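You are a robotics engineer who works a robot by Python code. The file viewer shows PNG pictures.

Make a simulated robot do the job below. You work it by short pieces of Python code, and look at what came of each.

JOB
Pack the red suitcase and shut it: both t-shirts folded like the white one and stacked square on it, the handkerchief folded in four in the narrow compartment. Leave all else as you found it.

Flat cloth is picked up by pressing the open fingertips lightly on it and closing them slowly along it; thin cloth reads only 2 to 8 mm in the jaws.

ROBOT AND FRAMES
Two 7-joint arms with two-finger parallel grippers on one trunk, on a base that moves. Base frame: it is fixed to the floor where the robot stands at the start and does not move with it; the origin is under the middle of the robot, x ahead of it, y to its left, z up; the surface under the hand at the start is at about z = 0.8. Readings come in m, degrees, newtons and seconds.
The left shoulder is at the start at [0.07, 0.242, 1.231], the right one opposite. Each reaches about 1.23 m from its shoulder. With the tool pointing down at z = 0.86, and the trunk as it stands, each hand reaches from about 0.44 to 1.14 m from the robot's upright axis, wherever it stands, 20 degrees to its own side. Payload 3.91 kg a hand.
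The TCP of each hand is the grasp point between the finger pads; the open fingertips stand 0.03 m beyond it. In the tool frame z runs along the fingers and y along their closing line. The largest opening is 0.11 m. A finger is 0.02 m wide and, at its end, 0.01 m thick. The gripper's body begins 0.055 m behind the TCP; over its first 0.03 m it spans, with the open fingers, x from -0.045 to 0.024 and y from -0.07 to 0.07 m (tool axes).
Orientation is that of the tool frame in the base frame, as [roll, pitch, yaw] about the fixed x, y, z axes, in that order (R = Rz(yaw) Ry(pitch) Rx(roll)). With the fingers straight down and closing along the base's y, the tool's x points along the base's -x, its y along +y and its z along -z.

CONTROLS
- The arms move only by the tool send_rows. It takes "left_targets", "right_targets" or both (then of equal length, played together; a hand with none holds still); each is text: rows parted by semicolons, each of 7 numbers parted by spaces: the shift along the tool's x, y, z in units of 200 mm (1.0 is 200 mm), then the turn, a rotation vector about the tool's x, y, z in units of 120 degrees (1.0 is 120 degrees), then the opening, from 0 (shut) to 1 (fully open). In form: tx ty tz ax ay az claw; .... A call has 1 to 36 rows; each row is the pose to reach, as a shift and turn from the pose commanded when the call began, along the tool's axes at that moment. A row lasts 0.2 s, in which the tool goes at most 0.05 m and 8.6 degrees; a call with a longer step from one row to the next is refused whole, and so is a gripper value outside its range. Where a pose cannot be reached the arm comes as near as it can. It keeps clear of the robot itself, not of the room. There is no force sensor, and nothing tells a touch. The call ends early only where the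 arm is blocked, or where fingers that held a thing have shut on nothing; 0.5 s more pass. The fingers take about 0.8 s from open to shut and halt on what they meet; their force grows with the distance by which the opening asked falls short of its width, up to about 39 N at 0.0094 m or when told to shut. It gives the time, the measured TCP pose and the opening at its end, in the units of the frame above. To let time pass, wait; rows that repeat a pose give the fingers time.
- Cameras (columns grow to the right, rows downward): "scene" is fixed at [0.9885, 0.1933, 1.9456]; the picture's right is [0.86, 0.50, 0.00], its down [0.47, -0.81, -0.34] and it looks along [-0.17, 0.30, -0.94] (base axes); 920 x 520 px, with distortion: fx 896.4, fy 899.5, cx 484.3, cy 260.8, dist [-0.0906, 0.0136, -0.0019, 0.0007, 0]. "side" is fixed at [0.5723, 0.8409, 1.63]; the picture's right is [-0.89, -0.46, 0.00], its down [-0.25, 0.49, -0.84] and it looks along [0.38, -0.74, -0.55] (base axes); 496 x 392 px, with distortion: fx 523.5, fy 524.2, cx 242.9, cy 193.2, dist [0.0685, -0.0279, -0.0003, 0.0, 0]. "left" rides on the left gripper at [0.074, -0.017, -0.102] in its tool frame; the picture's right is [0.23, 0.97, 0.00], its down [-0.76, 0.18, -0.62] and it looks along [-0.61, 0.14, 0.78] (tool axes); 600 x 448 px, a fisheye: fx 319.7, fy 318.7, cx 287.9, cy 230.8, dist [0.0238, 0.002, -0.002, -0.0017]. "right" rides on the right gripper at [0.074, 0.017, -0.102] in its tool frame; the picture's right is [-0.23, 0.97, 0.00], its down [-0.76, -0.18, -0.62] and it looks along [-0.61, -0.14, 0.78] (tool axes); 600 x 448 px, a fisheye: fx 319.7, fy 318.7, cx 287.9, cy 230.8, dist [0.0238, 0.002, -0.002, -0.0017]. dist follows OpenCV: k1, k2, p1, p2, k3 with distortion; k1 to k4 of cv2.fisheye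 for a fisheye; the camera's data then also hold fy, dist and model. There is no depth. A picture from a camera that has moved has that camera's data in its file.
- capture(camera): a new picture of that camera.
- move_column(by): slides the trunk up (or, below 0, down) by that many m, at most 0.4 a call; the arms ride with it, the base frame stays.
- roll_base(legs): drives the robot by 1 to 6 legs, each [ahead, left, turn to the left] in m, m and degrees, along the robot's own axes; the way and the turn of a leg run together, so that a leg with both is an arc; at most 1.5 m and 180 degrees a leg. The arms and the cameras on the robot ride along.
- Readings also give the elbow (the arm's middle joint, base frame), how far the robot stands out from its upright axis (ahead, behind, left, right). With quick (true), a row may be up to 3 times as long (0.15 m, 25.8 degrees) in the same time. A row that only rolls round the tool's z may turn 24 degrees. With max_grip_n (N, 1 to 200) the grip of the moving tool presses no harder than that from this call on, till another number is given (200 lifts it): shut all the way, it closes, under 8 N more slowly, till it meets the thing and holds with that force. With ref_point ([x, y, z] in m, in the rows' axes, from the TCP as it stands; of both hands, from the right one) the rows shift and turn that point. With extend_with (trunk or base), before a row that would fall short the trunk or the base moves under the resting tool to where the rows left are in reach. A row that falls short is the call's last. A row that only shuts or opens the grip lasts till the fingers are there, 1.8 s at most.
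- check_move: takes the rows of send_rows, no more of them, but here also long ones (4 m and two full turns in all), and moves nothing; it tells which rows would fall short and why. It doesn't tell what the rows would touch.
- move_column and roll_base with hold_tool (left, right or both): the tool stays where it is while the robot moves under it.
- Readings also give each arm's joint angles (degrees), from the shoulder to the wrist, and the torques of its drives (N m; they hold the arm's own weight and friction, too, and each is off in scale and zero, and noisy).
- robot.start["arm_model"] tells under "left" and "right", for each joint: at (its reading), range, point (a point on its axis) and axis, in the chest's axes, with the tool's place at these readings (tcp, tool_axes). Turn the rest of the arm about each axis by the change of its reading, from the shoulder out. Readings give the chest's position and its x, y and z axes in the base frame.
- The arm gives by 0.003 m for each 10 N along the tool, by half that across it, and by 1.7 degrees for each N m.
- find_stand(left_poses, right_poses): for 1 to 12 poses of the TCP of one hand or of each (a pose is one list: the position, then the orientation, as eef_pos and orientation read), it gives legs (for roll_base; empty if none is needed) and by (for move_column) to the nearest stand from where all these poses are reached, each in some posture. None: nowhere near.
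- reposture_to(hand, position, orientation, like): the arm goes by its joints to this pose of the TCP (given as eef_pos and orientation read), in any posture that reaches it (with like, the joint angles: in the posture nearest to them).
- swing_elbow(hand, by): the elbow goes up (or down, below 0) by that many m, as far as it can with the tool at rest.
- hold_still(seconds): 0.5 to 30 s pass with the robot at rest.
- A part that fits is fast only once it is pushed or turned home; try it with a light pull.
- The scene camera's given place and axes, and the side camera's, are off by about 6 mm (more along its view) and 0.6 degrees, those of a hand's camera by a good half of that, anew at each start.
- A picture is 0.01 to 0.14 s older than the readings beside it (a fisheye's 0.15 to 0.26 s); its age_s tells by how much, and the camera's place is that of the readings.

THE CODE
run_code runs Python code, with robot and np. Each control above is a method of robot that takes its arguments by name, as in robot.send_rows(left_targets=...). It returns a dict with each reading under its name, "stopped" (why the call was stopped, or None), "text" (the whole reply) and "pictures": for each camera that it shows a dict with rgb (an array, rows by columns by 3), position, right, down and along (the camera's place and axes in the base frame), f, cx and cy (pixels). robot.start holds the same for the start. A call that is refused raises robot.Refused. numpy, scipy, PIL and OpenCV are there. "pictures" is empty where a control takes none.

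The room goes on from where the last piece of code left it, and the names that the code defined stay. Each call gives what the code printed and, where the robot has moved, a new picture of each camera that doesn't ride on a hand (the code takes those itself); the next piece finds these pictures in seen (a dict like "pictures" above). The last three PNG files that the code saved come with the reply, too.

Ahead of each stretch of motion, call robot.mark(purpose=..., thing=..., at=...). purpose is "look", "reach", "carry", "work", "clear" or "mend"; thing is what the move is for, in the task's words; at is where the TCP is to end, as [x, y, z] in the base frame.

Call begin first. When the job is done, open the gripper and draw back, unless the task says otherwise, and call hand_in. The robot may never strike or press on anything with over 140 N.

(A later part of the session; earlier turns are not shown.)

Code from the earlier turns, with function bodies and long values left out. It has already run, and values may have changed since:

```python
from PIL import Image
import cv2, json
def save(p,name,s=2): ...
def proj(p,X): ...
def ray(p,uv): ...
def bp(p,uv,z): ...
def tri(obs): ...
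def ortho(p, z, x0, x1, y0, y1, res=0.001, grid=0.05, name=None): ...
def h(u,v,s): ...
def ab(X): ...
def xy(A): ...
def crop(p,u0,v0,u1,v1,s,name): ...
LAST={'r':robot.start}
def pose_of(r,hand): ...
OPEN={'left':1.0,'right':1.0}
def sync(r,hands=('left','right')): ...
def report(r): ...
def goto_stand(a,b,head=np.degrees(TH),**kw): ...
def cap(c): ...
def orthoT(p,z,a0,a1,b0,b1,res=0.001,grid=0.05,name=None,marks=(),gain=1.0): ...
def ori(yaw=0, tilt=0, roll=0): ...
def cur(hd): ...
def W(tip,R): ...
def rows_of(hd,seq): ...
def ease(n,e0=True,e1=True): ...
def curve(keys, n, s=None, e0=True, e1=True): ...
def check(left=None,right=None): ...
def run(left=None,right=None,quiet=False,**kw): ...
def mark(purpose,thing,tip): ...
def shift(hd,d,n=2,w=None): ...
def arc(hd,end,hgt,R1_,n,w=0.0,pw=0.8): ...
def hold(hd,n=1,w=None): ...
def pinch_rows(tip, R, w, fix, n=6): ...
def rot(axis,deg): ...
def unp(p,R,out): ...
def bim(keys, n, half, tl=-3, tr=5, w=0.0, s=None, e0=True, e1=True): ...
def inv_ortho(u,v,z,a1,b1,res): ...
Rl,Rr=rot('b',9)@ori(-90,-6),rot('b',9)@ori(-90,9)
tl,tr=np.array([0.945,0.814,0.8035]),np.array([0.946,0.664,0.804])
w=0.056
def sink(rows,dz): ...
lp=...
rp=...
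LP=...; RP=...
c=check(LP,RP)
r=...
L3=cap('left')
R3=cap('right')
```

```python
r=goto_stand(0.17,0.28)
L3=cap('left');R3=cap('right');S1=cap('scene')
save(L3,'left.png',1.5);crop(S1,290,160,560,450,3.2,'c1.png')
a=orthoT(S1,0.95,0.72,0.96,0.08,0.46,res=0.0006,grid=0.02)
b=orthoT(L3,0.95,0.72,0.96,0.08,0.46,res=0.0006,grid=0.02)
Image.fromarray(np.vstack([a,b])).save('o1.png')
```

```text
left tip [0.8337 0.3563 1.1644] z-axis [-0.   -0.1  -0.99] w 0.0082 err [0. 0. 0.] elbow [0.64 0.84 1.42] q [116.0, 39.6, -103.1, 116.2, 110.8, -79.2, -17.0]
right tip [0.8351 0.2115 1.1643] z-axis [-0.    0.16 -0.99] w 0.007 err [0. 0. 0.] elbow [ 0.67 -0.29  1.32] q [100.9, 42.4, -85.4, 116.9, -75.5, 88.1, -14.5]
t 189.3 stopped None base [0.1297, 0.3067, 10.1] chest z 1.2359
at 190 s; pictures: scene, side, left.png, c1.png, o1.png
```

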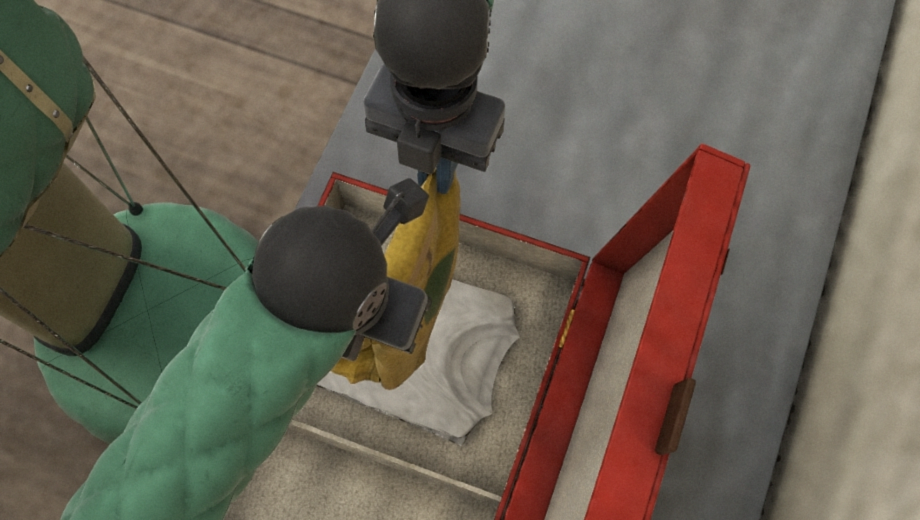

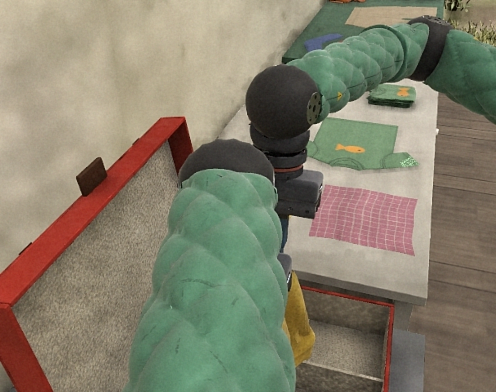

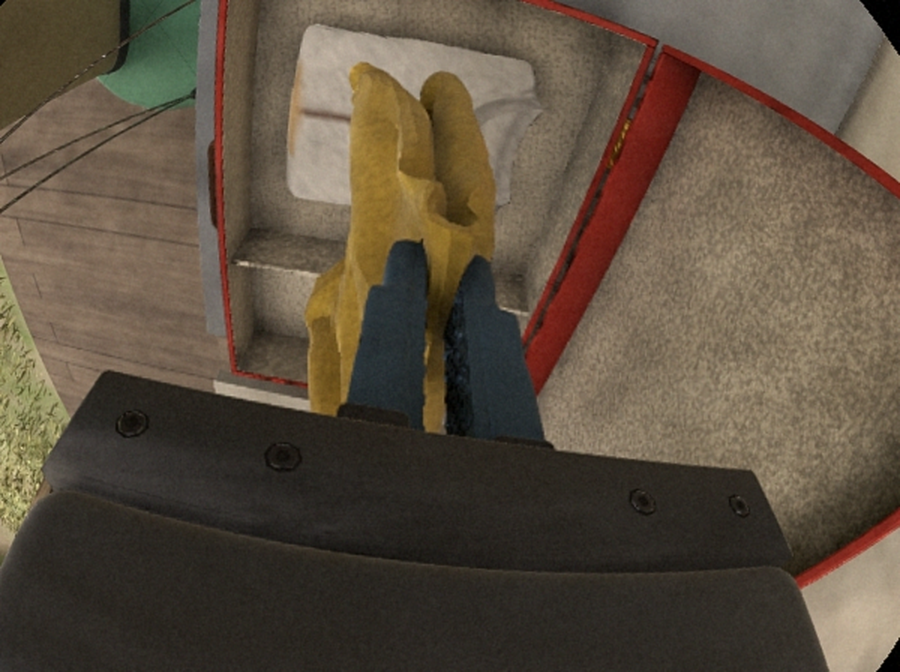

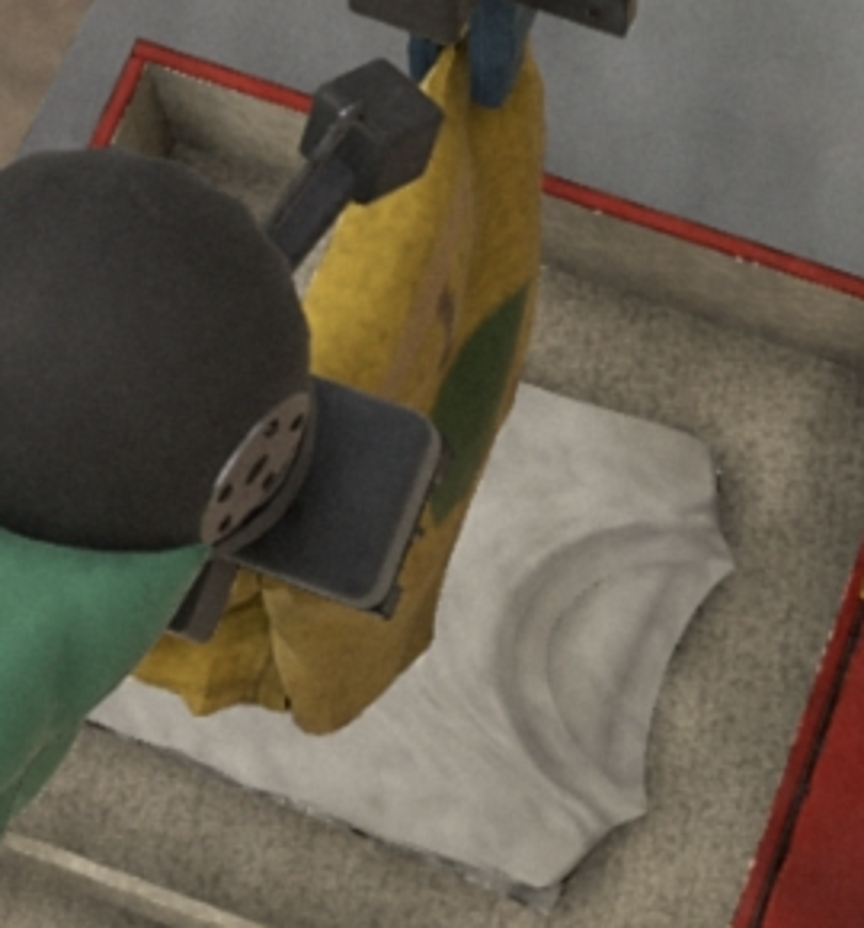

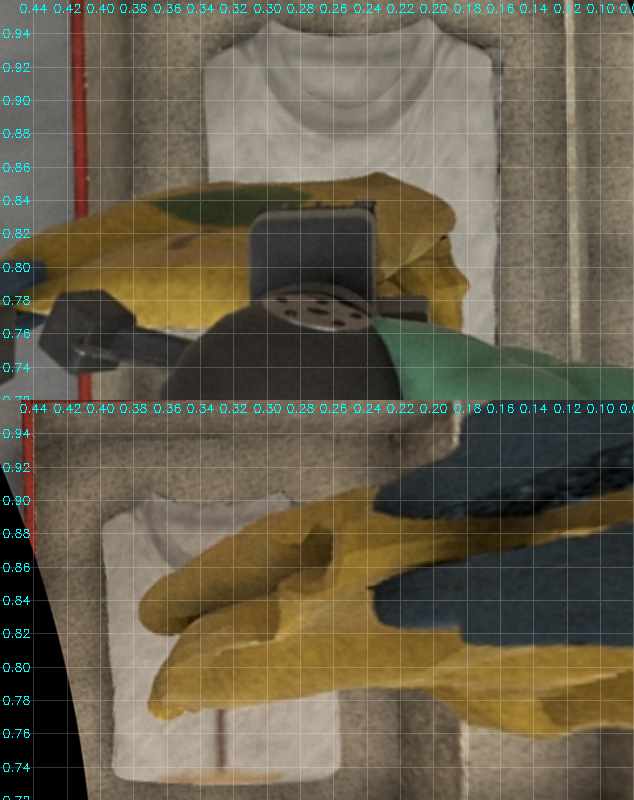

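```python
tL,tR=cur('left')[0],cur('right')[0]; M=(tL+tR)/2; d=tL-tR; yaw=np.degrees(np.arctan2(d[1],d[0])); print(M,yaw,np.linalg.norm(d))
lp,rp=bim([(M[0],M[1],M[2],yaw,0),(0.92,0.282,1.115,90.5,-6),(0.952,0.281,1.055,90.5,-12),(0.90,0.281,1.018,90.5,-15),(0.81,0.281,0.945,90.5,-21),(0.755,0.281,0.885,90.5,-27),(0.726,0.281,0.848,90.5,-31)],28,0.0725,tl=-6,tr=9)
c=check(lp,rp)
if 'every row' in c['text']:
    r=run(lp,rp)
    L3=cap('left');R3=cap('right');S1=cap('scene')
    save(L3,'left.png',1.5);save(R3,'right.png',1.5)
    wm=[(0.70,0.370),(0.704,0.186),(0.915,0.378),(0.918,0.182),(0.941,0.333),(0.942,0.226)]
    orthoT(S1,0.835,0.62,1.02,0.08,0.48,res=0.0005,grid=0.02,name='o1.png',marks=wm)
```

```text
[0.8344 0.2839 1.1643] 90.56497437350683 0.14477302685168203
left step [np.float64(0.025476062665636418), np.float64(1.875693358151231)]
right step [np.float64(0.025472933564408103), np.float64(1.8756933581512325)]
every row is in reach
left tip [0.7257 0.3538 0.8484] z-axis [ 0.51 -0.1  -0.85] w 0.0082 err [0.0003 0.0004 0.0004] elbow [0.69 0.83 1.24] q [92.5, 36.9, -122.5, 139.0, 33.4, -74.2, 25.1]
right tip [0.726  0.2087 0.8483] z-axis [ 0.51  0.16 -0.84] w 0.007 err [-0.0007  0.0001  0.0002] elbow [ 0.65 -0.32  1.13] q [76.4, 45.4, -106.2, 139.9, -149.4, 78.0, 11.8]
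t 196.3 stopped None base [0.1297, 0.3068, 10.1] chest z 1.2353
at 198 s; pictures: scene, side, left.png, right.png, o1.png
```

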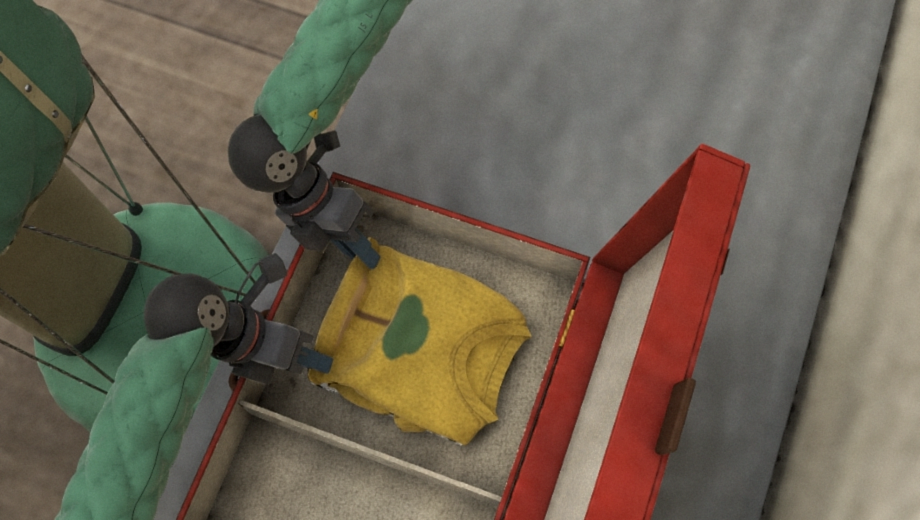

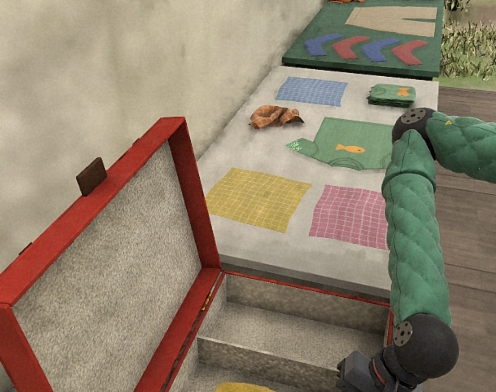

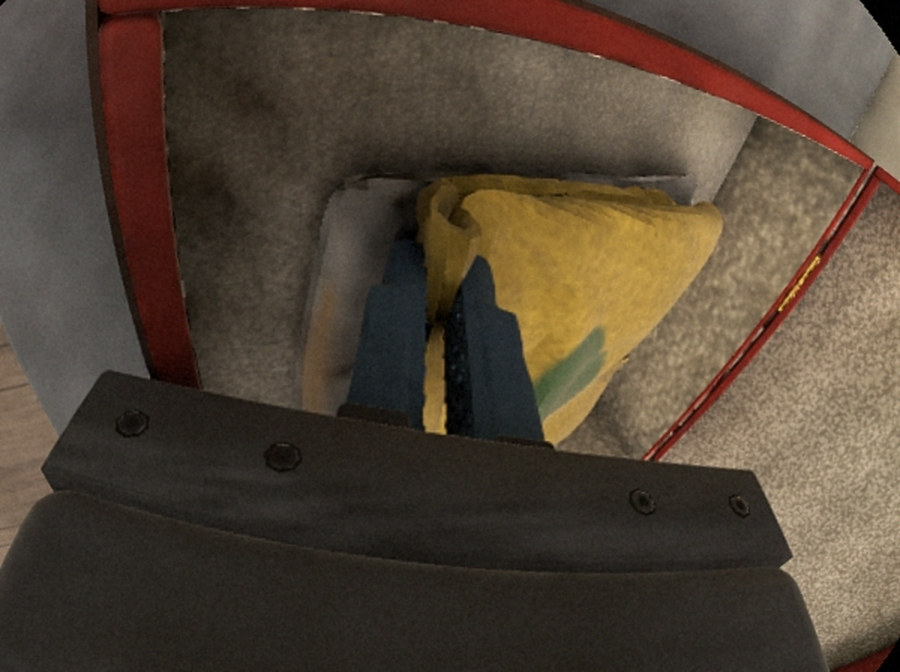

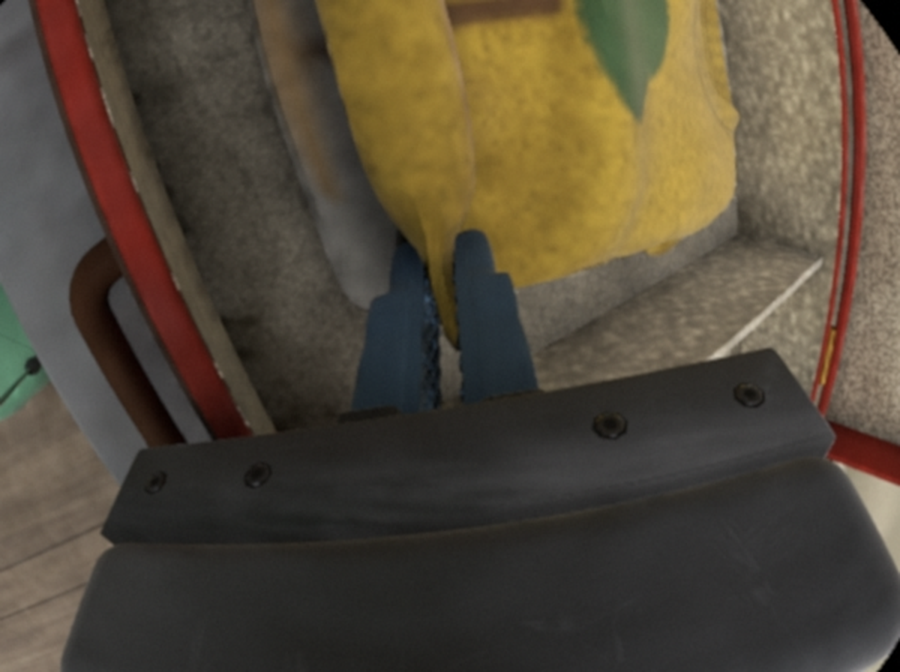

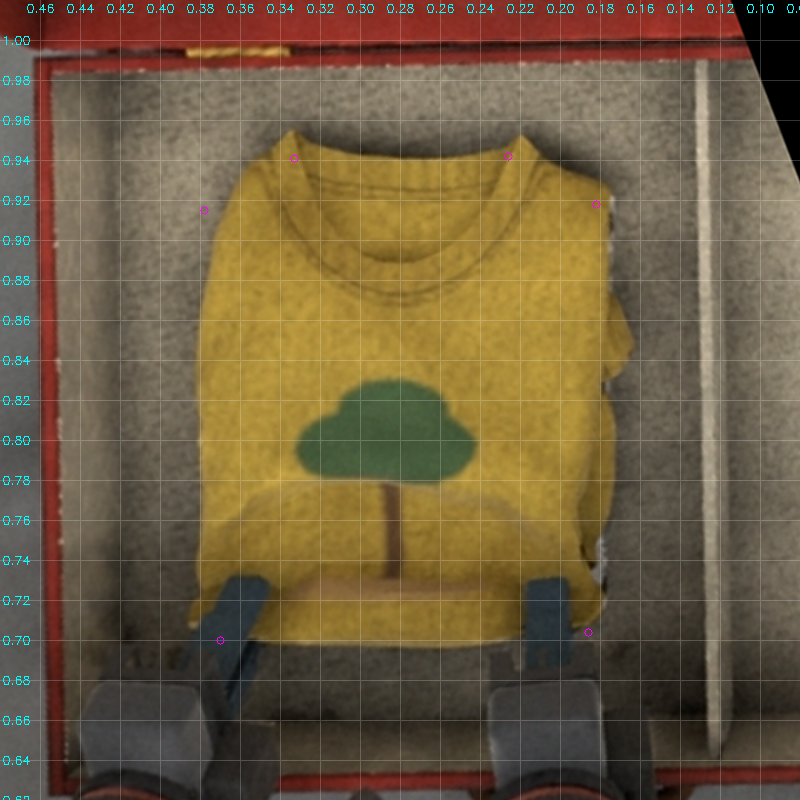

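```python
mark('clear','folded yellow t-shirt',[0.72,0.36,1.03])
def rel(hd,db):
    t,R,_=cur(hd); z=R[:,2]
    return curve([cur(hd),(t+[-0.004,0,-0.002],R,0.0),(t+[-0.007,0,-0.001],R,0.026),(t+[-0.012,0,0]-0.035*z,R,0.03),(t+[-0.012,db*0.3,0.01]-0.085*z,R,0.04),(t+[-0.0,db,0.19],rot('b',22)@R,0.05)],14,s=[0,0.08,0.26,0.46,0.68,1],e0=False)
lp=rel('left',0.07);rp=rel('right',-0.03)
c=check(lp,rp)
if 'every row' in c['text']:
    r=run(lp,rp)
    L3=cap('left');R3=cap('right');S1=cap('scene')
    save(L3,'left.png',1.5);save(R3,'right.png',1.5)
    a=orthoT(S1,0.835,0.62,1.02,0.10,0.46,res=0.0006,grid=0.02,marks=wm)
    b=orthoT(L3,0.835,0.62,1.02,0.10,0.46,res=0.0006,grid=0.02,marks=wm)
    Image.fromarray(np.hstack([a,b])).save('o1.png')
```

```text
left step [np.float64(0.024139891377521802), np.float64(4.45435863418655)]
right step [np.float64(0.023100989566410424), np.float64(4.45435863418654)]
left hand would fall short: row 6, 7, 8, 9, 10, 11 (row 6: joint 4 at its end (1 is at the shoulder); short by 0.006 m and 0.0 degrees; another posture of the arm reaches the last pose; with extend_with the robot looks for a place from which the rows are in reach)
right hand would fall short: row 6, 7, 8, 9, 10, 11 (row 6: joint 4 at its end (1 is at the shoulder); short by 0.014 m and 0.0 degrees; another posture of the arm reaches the last pose; with extend_with the robot looks for a place from which the rows are in reach)
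at 199 s; pictures: scene, side
```

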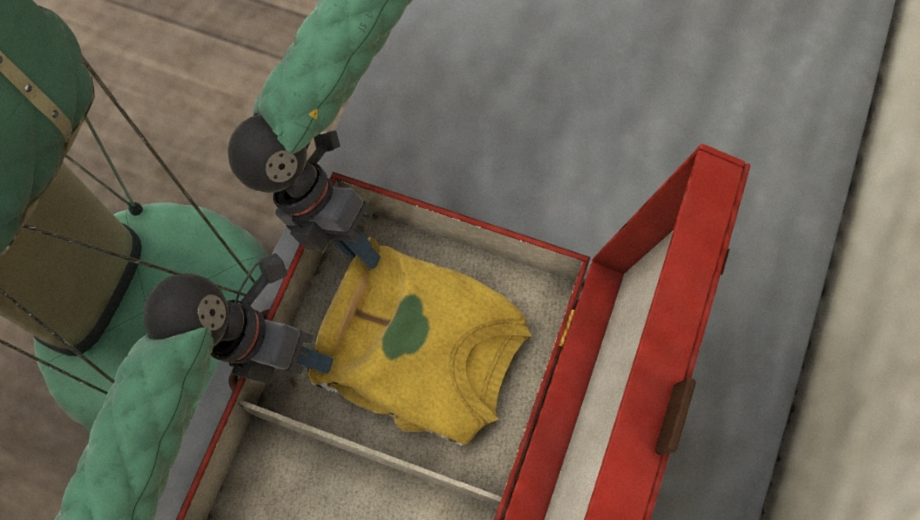

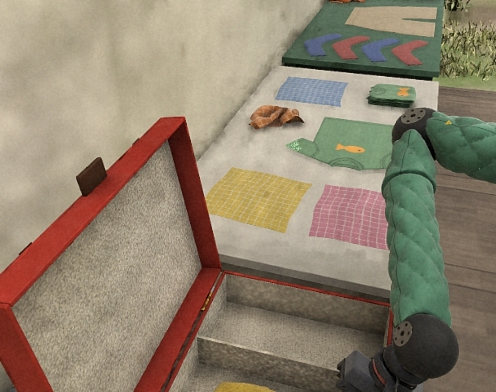

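```python
def rel(hd,db):
    t,R,_=cur(hd); z=R[:,2]
    return curve([cur(hd),(t+[-0.003,0,-0.002],R,0.0),(t+[-0.005,0,-0.001],rot('b',2)@R,0.026),(t+[-0.008,0,0]-0.035*z,rot('b',11)@R,0.03),(t+[-0.03,db*0.3,0.085],rot('b',21)@R,0.04),(t+[0.02,db,0.2],rot('b',31)@R,0.05)],14,s=[0,0.08,0.26,0.46,0.68,1],e0=False)
lp=rel('left',0.07);rp=rel('right',-0.03)
c=check(lp,rp)
if 'every row' in c['text']:
    r=run(lp,rp)
    L3=cap('left');R3=cap('right');S1=cap('scene')
    save(L3,'left.png',1.5);save(R3,'right.png',1.5)
    a=orthoT(S1,0.835,0.62,1.02,0.10,0.46,res=0.0006,grid=0.02,marks=wm)
    b=orthoT(L3,0.835,0.62,1.02,0.10,0.46,res=0.0006,grid=0.02,marks=wm)
    Image.fromarray(np.hstack([a,b])).save('o1.png')
```

```text
left step [np.float64(0.02468072846168554), np.float64(3.9382480932966484)]
right step [np.float64(0.023376656829339582), np.float64(3.9382480932966564)]
every row is in reach
left tip [0.7457 0.4246 1.0476] z-axis [ 0.   -0.1  -0.99] w 0.0499 err [ 0.0001  0.0013 -0.0004] elbow [0.59 0.92 1.37] q [113.1, 49.5, -111.3, 131.3, 99.9, -71.9, -12.3]
right tip [0.7466 0.1796 1.0479] z-axis [-0.    0.16 -0.99] w 0.0499 err [-0.0003  0.0012 -0.0001] elbow [ 0.63 -0.34  1.26] q [94.5, 49.7, -90.4, 131.2, -85.0, 81.3, -8.3]
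t 204.4 stopped None base [0.1297, 0.3068, 10.1] chest z 1.2352
at 204 s; pictures: scene, side, left.png, right.png, o1.png
```

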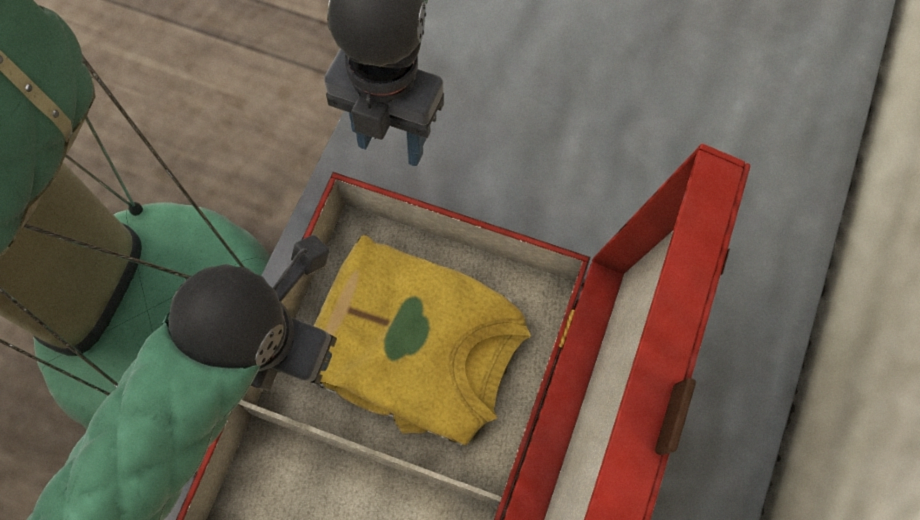

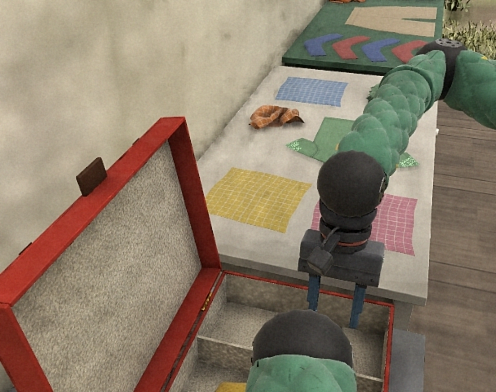

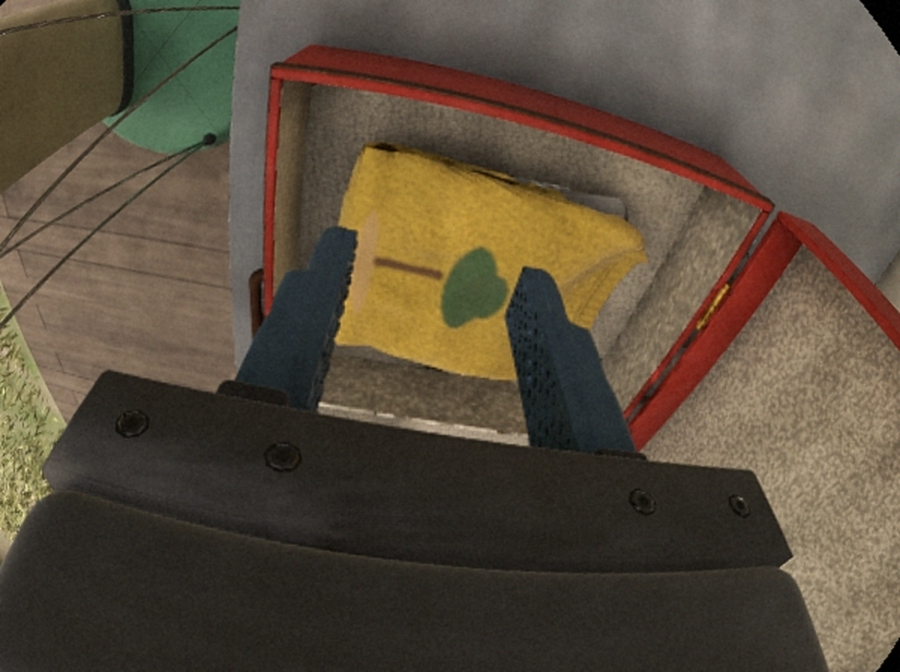

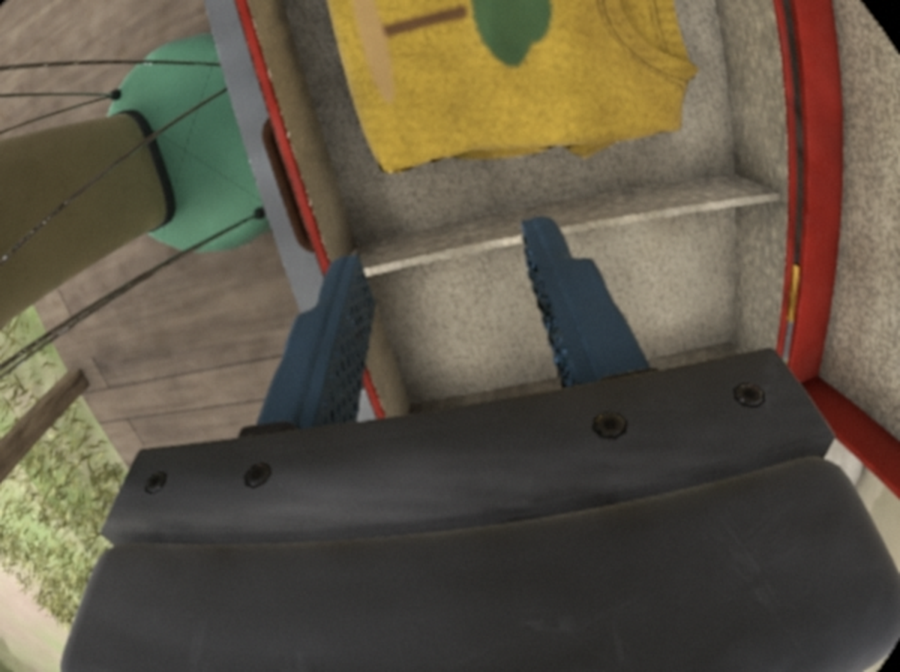

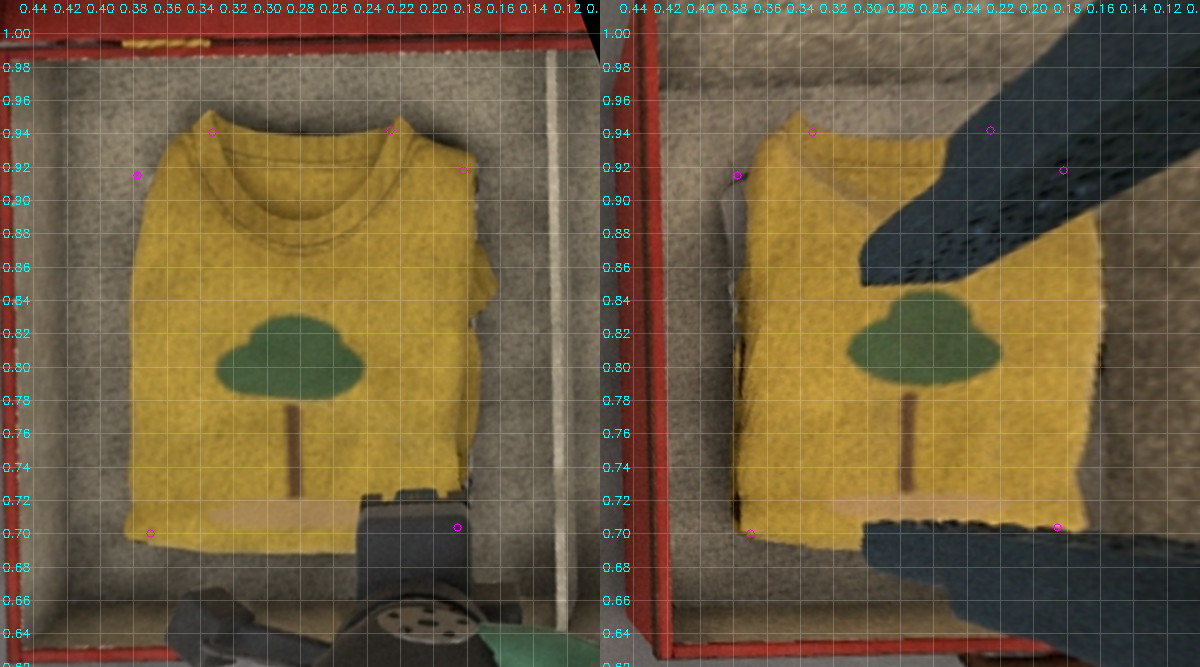

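```python
SY=S1
mark('reach','teal t-shirt',[1.02,1.24,0.97])
r=goto_stand(0.20,1.0)
lp=curve([cur('left'),([0.93,1.22,1.02],ori(-30,0),0.06),([1.04,1.25,0.98],ori(0,0),0.07)],16)
rp=curve([cur('right'),([0.93,0.96,1.03],ori(-30,0),0.06),([1.02,1.02,0.99],ori(25,0),0.07)],16)
print(rows_of('right',rp)[1])
lp=curve([cur('left'),([0.93,1.22,1.02],ori(-30,0),0.06),([1.04,1.25,0.98],ori(0,0),0.07)],18)
rp=curve([cur('right'),([0.93,0.96,1.03],ori(-30,0),0.06),([1.02,1.02,0.99],ori(15,0),0.07)],18)
c=check(lp,rp)
if 'every row' in c['text']:
    r=run(lp,rp)
    L3=cap('left');R3=cap('right')
    save(L3,'left.png',2);save(R3,'right.png',2)
```

```text
left tip [0.7727 1.1288 1.0475] z-axis [-0.   -0.11 -0.99] w 0.0499 err [0. 0. 0.] elbow [0.63 1.62 1.37] q [113.1, 49.3, -111.3, 131.3, 99.9, -71.8, -12.2]
right tip [0.7695 0.8843 1.0483] z-axis [ 0.    0.15 -0.99] w 0.0499 err [0. 0. 0.] elbow [0.65 0.36 1.26] q [94.5, 49.8, -90.4, 131.2, -85.0, 81.3, -8.4]
t 208.6 stopped None base [0.0382, 1.0106, 9.1] chest z 1.2352
[np.float64(0.024565398633474782), np.float64(9.041303856354629)]
left step [np.float64(0.02121698655121732), np.float64(6.275275031035053)]
right step [np.float64(0.020578271573842774), np.float64(7.349469114252313)]
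every row is in reach
left tip [1.0404 1.2482 0.9797] z-axis [-0. -0. -1.] w 0.069 err [ 0.0008 -0.0016 -0.0003] elbow [0.68 1.58 1.35] q [108.4, 42.8, -119.3, 95.5, 102.0, -72.3, 47.4]
right tip [1.0204 1.0188 0.9895] z-axis [ 0. -0. -1.] w 0.069 err [ 0.0005 -0.001  -0.0005] elbow [0.78 0.57 1.24] q [91.1, 23.0, -93.3, 90.9, -89.6, 86.9, -127.0]
t 212.7 stopped None base [0.0382, 1.0101, 9.1] chest z 1.2351
at 213 s; pictures: scene, side, left.png, right.png
```

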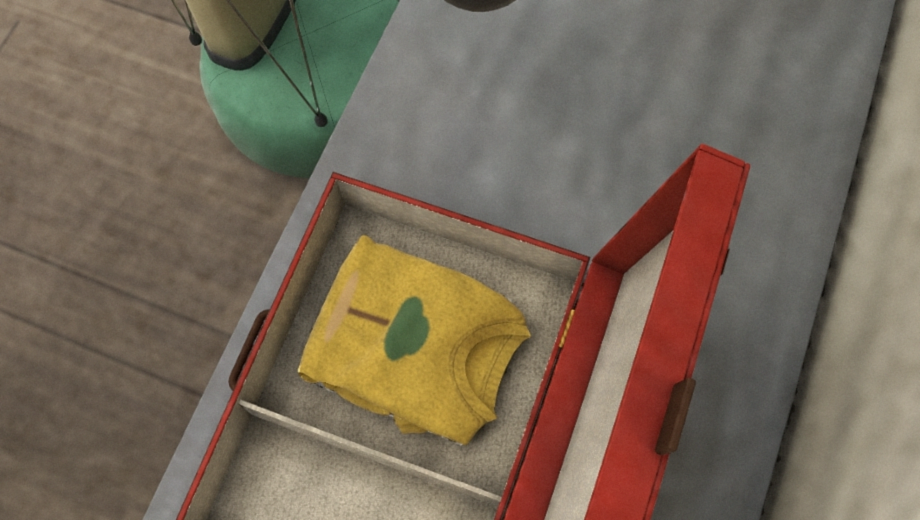

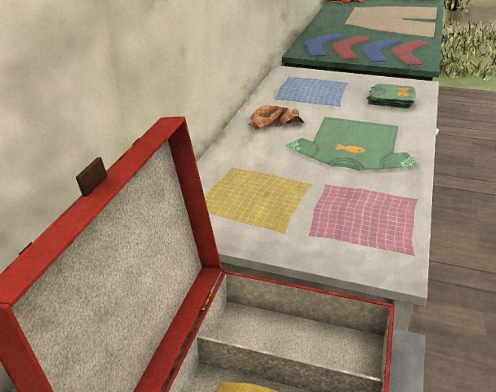

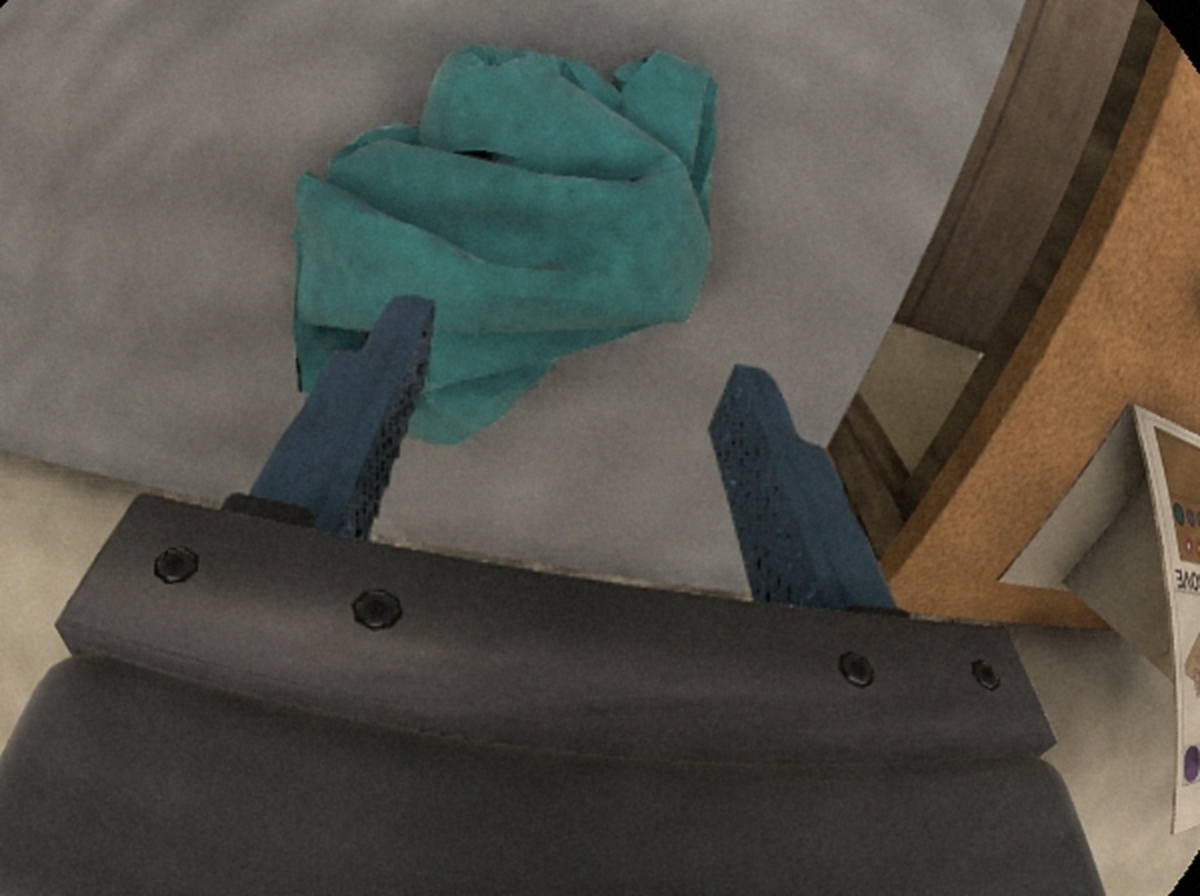

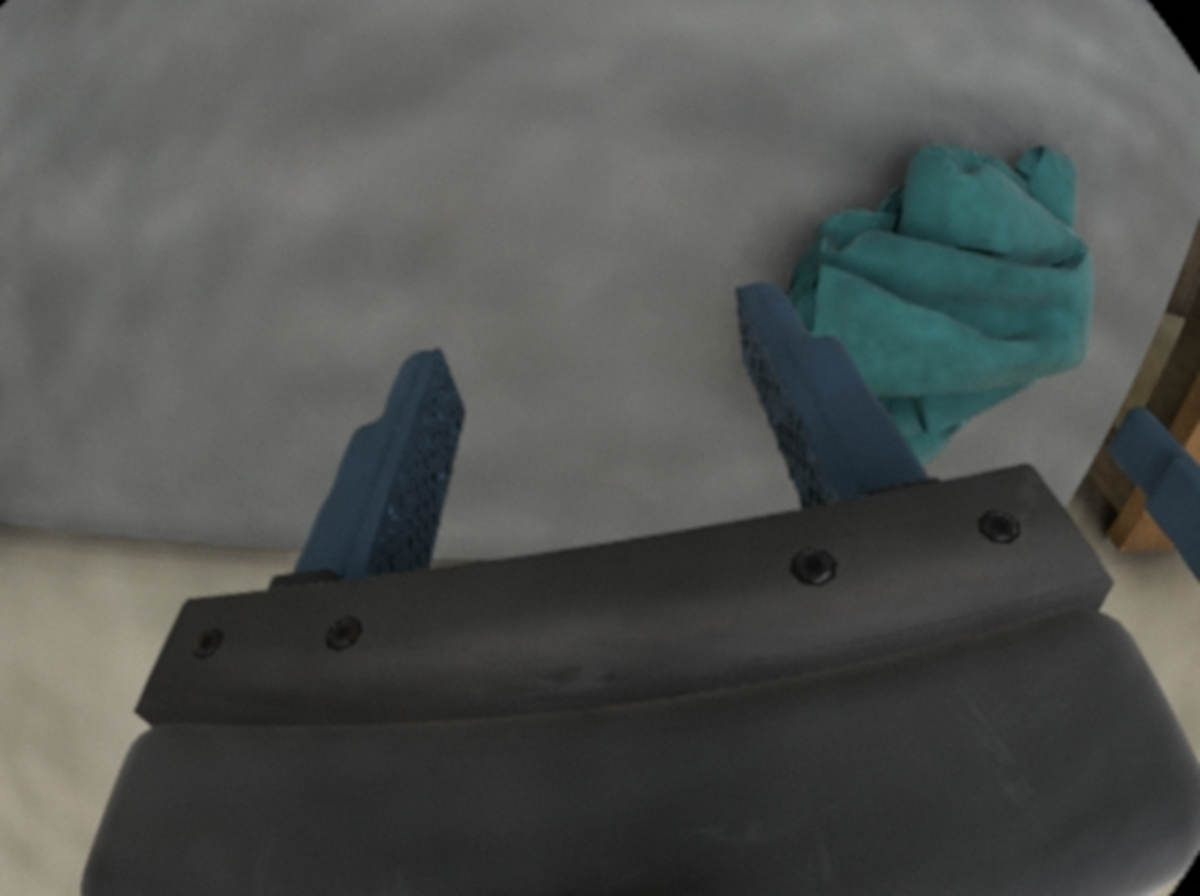

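```python
def capN(c,n=6):
    ps=[cap(c) for _ in range(n)]; p=dict(ps[0]); p['f32']=np.mean([q['rgb'].astype(np.float32) for q in ps],0); p['rgb']=np.clip(p['f32']+0.5,0,255).astype(np.uint8); return p
def tealmask(im):
    im=im.astype(np.float32); return (im[...,1]>1.35*im[...,0]+3)&(im[...,1]>0.9*im[...,2])
def enh(im,s=1,sig=12,k=2.2):
    im=im.astype(np.float32)
    if s!=1: im=cv2.resize(im,None,fx=s,fy=s,interpolation=cv2.INTER_CUBIC)
    m=tealmask(im).astype(np.float32)
    g=np.log(im[...,1]+im[...,2]+8)
    bl=cv2.GaussianBlur(g*m,(0,0),sig*s)/(cv2.GaussianBlur(m,(0,0),sig*s)+1e-3)
    mean=(g*m).sum()/(m.sum()+1)
    o=np.clip(0.6+k*0.6*(g-bl)+0.35*(bl-mean),0,1)
    out=im*0.7; col=o[...,None]*np.array([170,255,245])
    mm=cv2.GaussianBlur(m,(0,0),0.7)[...,None]
    return np.clip(out*(1-mm)+col*mm,0,255).astype(np.uint8)
def ecrop(p,u0,v0,u1,v1,s,name,**k):
    im=enh(p.get('f32',p['rgb'])[v0:v1,u0:u1],s,**k)
    for u in range((u0+19)//20*20,u1,20): cv2.putText(im,str(u),(int((u-u0+0.5)*s)-10,10),0,0.35,(255,255,0),1); cv2.line(im,(int((u-u0+0.5)*s),12),(int((u-u0+0.5)*s),18),(255,255,0),1)
    for v in range((v0+19)//20*20,v1,20): cv2.putText(im,str(v),(0,int((v-v0+0.5)*s)+4),0,0.35,(255,255,0),1); cv2.line(im,(22,int((v-v0+0.5)*s)),(28,int((v-v0+0.5)*s)),(255,255,0),1)
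    Image.fromarray(im).save(name)
L3=capN('left');R3=capN('right')
ecrop(L3,130,10,375,235,4.6,'c1.png'); ecrop(R3,380,60,560,240,5.5,'c2.png')
for k,o in {'cornerA':[(L3,h(301,177,2)),(R3,h(820,266,2))],'cornerB':[(L3,h(686,320,2)),(R3,h(1082,362,2))],'junction':[(L3,h(684,168,2)),(R3,h(1084,250,2))],'near':[(L3,h(660,53,2)),(R3,h(1040,147,2))]}.items():
    X,e=tri(o); print(k,ab(X),e)
```

```text
cornerA [1.0402 1.1306 0.8544] [array([ 0.5, -2. ]), array([-0.2,  1.9])]
cornerB [1.0688 1.3021 0.8655] [array([ 0.3, -1. ]), array([-0.1,  0.9])]
junction [1.0088 1.2848 0.8516] [array([ 0.3, -0.7]), array([-0.1,  0.6])]
near [0.966  1.2681 0.8108] [array([ 0.4, -1. ]), array([-0.2,  0.8])]
at 213 s; pictures: c1.png, c2.png
```

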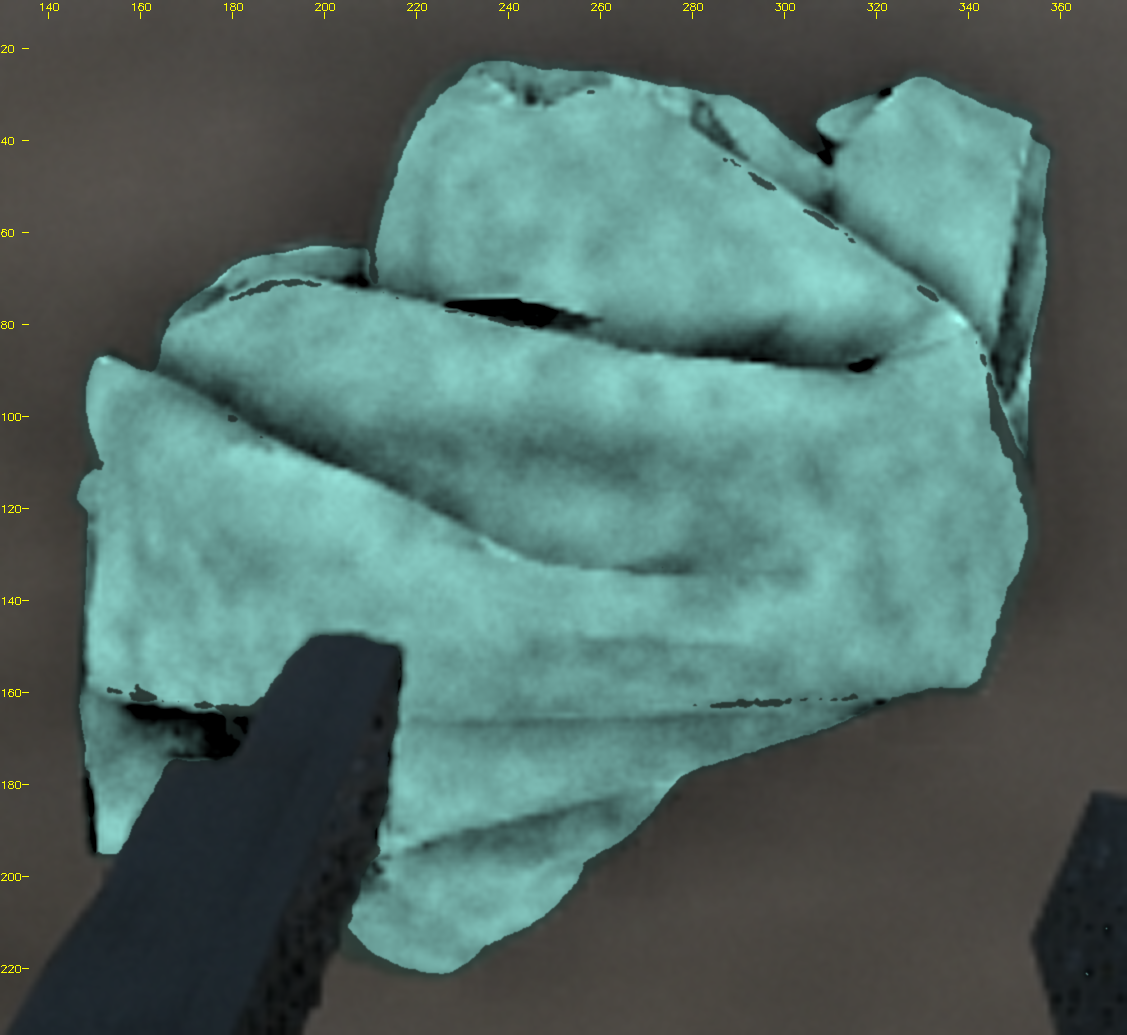

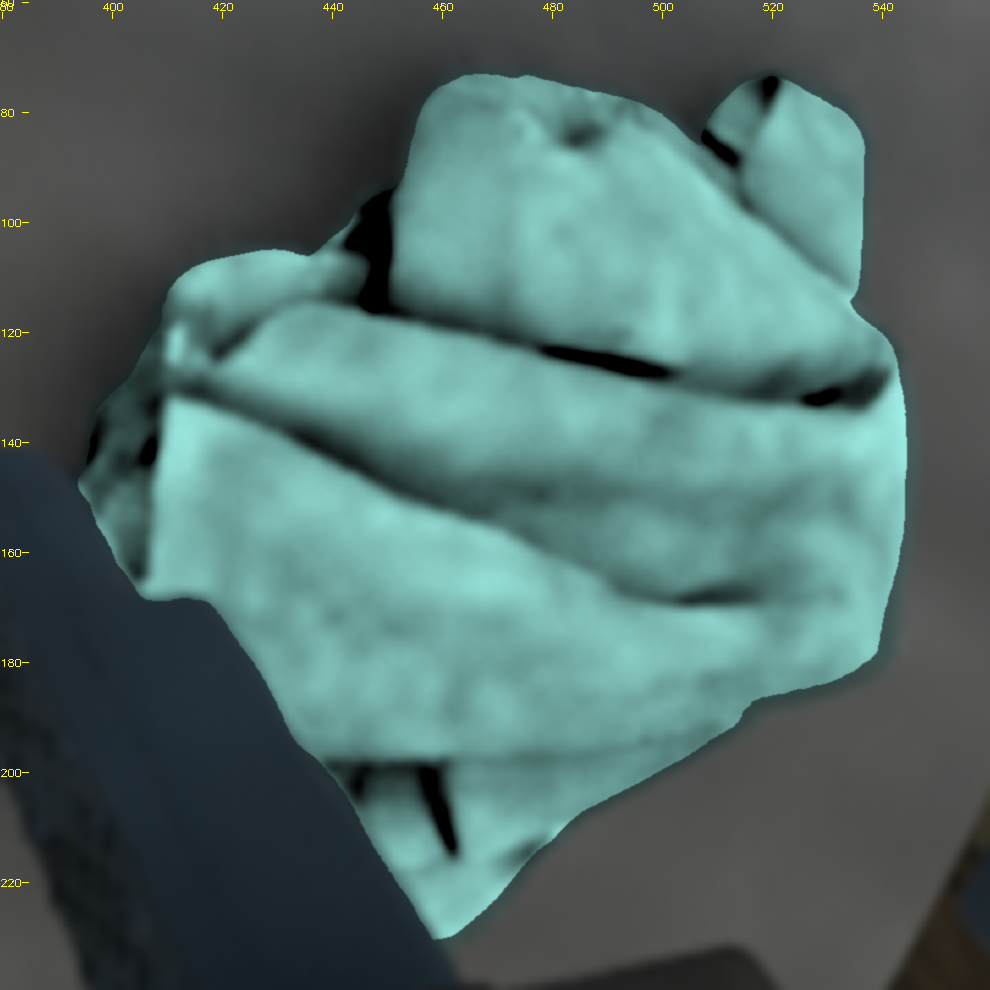

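```python
Rr=rot('a',60)@ori(0,0); tr=np.array([1.068,1.150,0.845]); zr=Rr[:,2]
mark('reach','teal t-shirt, hem',tr)
rp=curve([cur('right'),(tr-0.10*zr+[0,0,0.01],rot('a',52)@ori(0,0),0.04),(tr-0.05*zr,Rr,0.036),(tr,Rr,0.036)],15,s=[0,0.6,0.8,1])
c=check(None,rp)
if 'every row' in c['text']:
    r=run(None,rp)
    L3=capN('left',3);R3=capN('right',3)
    save(L3,'left.png',1.5);save(R3,'right.png',2)
```

```text
right step [np.float64(0.0228702620100582), np.float64(7.4898925702741215)]
every row is in reach
left tip [1.0407 1.2483 0.9794] z-axis [-0. -0. -1.] w 0.069 err [ 0.001  -0.0015 -0.0006] elbow [0.68 1.58 1.35] q [108.4, 42.7, -119.3, 95.4, 102.0, -72.3, 47.3]
right tip [1.0684 1.1485 0.8446] z-axis [-0.    0.87 -0.5 ] w 0.0359 err [ 0.0007 -0.0014 -0.0004] elbow [0.72 0.58 0.99] q [59.9, 21.2, -72.0, 77.5, -71.2, 46.7, -148.9]
t 216.5 stopped None base [0.0382, 1.0101, 9.1] chest z 1.2351
at 217 s; pictures: scene, side, left.png, right.png
```

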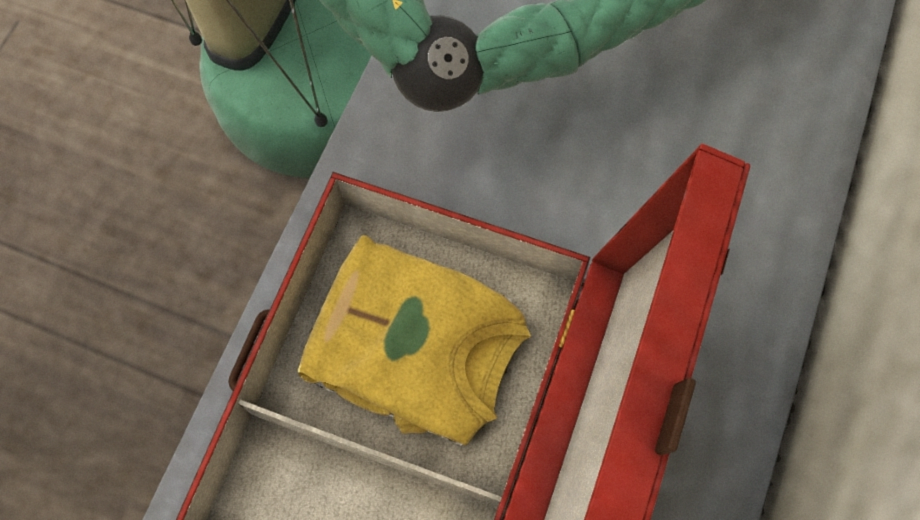

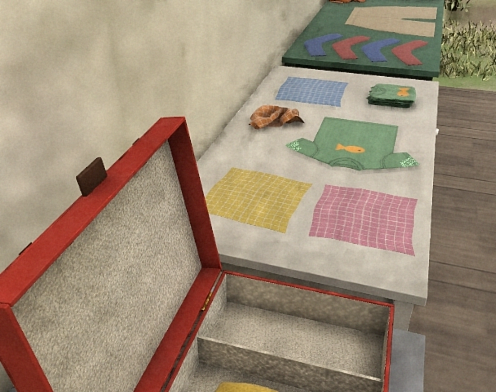

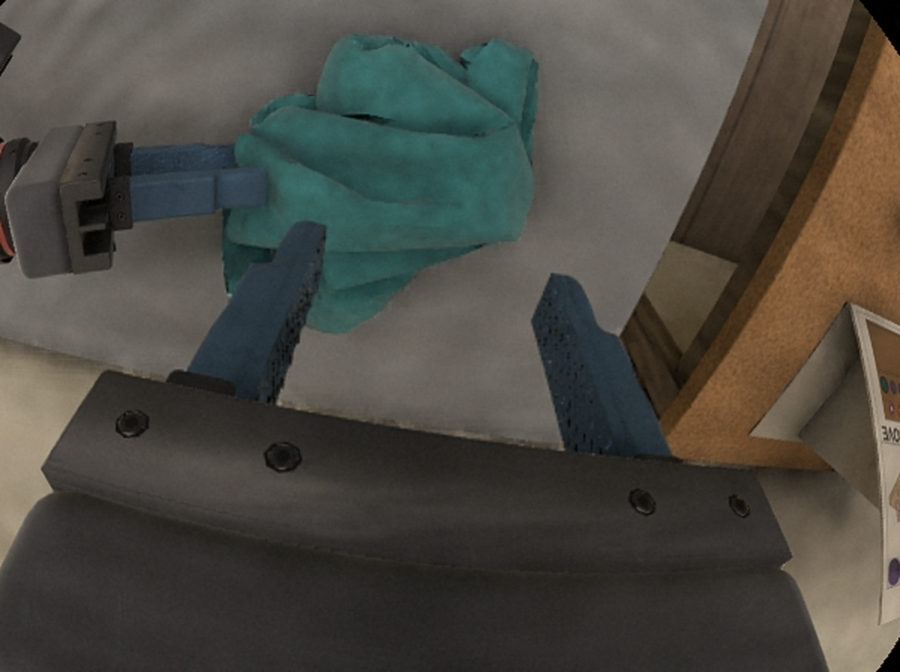

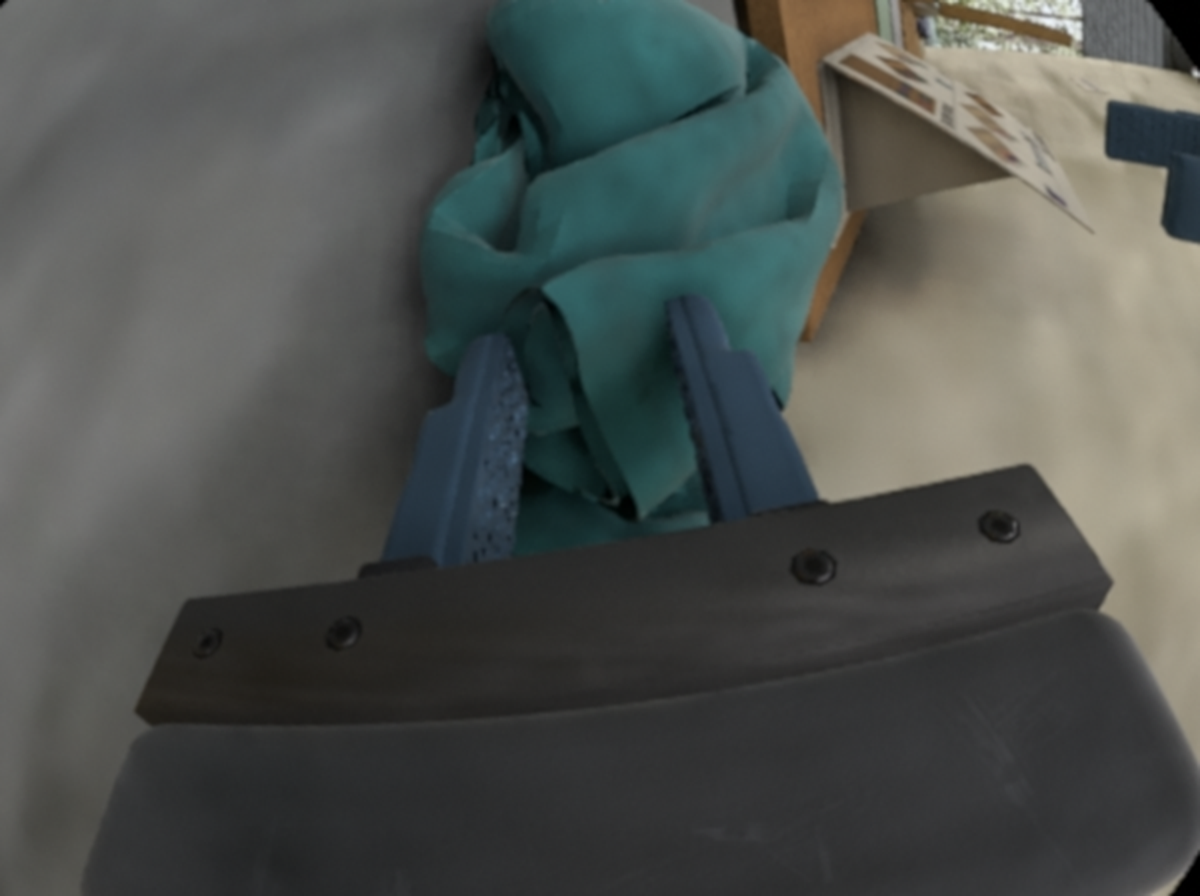

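```python
ecrop(R3,200,90,420,290,5,'c1.png',k=1.5)
t,R,_=cur('right')
rp=[(t+[0,0.004*i/5,0.005*i/5],R,0.036*(1-i/5) if i<4 else 0.0) for i in range(1,6)]; rp+=[rp[-1]]
r=run(None,rp)
R4=capN('right',2); save(R4,'right.png',1.5)
```

```text
left tip [1.0407 1.2483 0.9793] z-axis [-0. -0. -1.] w 0.069 err [ 0.001  -0.0014 -0.0007] elbow [0.68 1.58 1.35] q [108.4, 42.7, -119.3, 95.4, 102.0, -72.3, 47.3]
right tip [1.0685 1.1525 0.8498] z-axis [-0.    0.86 -0.5 ] w 0.0035 err [ 0.0007 -0.0014 -0.0001] elbow [0.73 0.59 0.99] q [60.4, 21.0, -72.2, 77.7, -71.6, 46.5, -147.5]
t 217.9 stopped None base [0.0382, 1.0101, 9.0] chest z 1.2351
at 218 s; pictures: scene, side, c1.png, right.png
```

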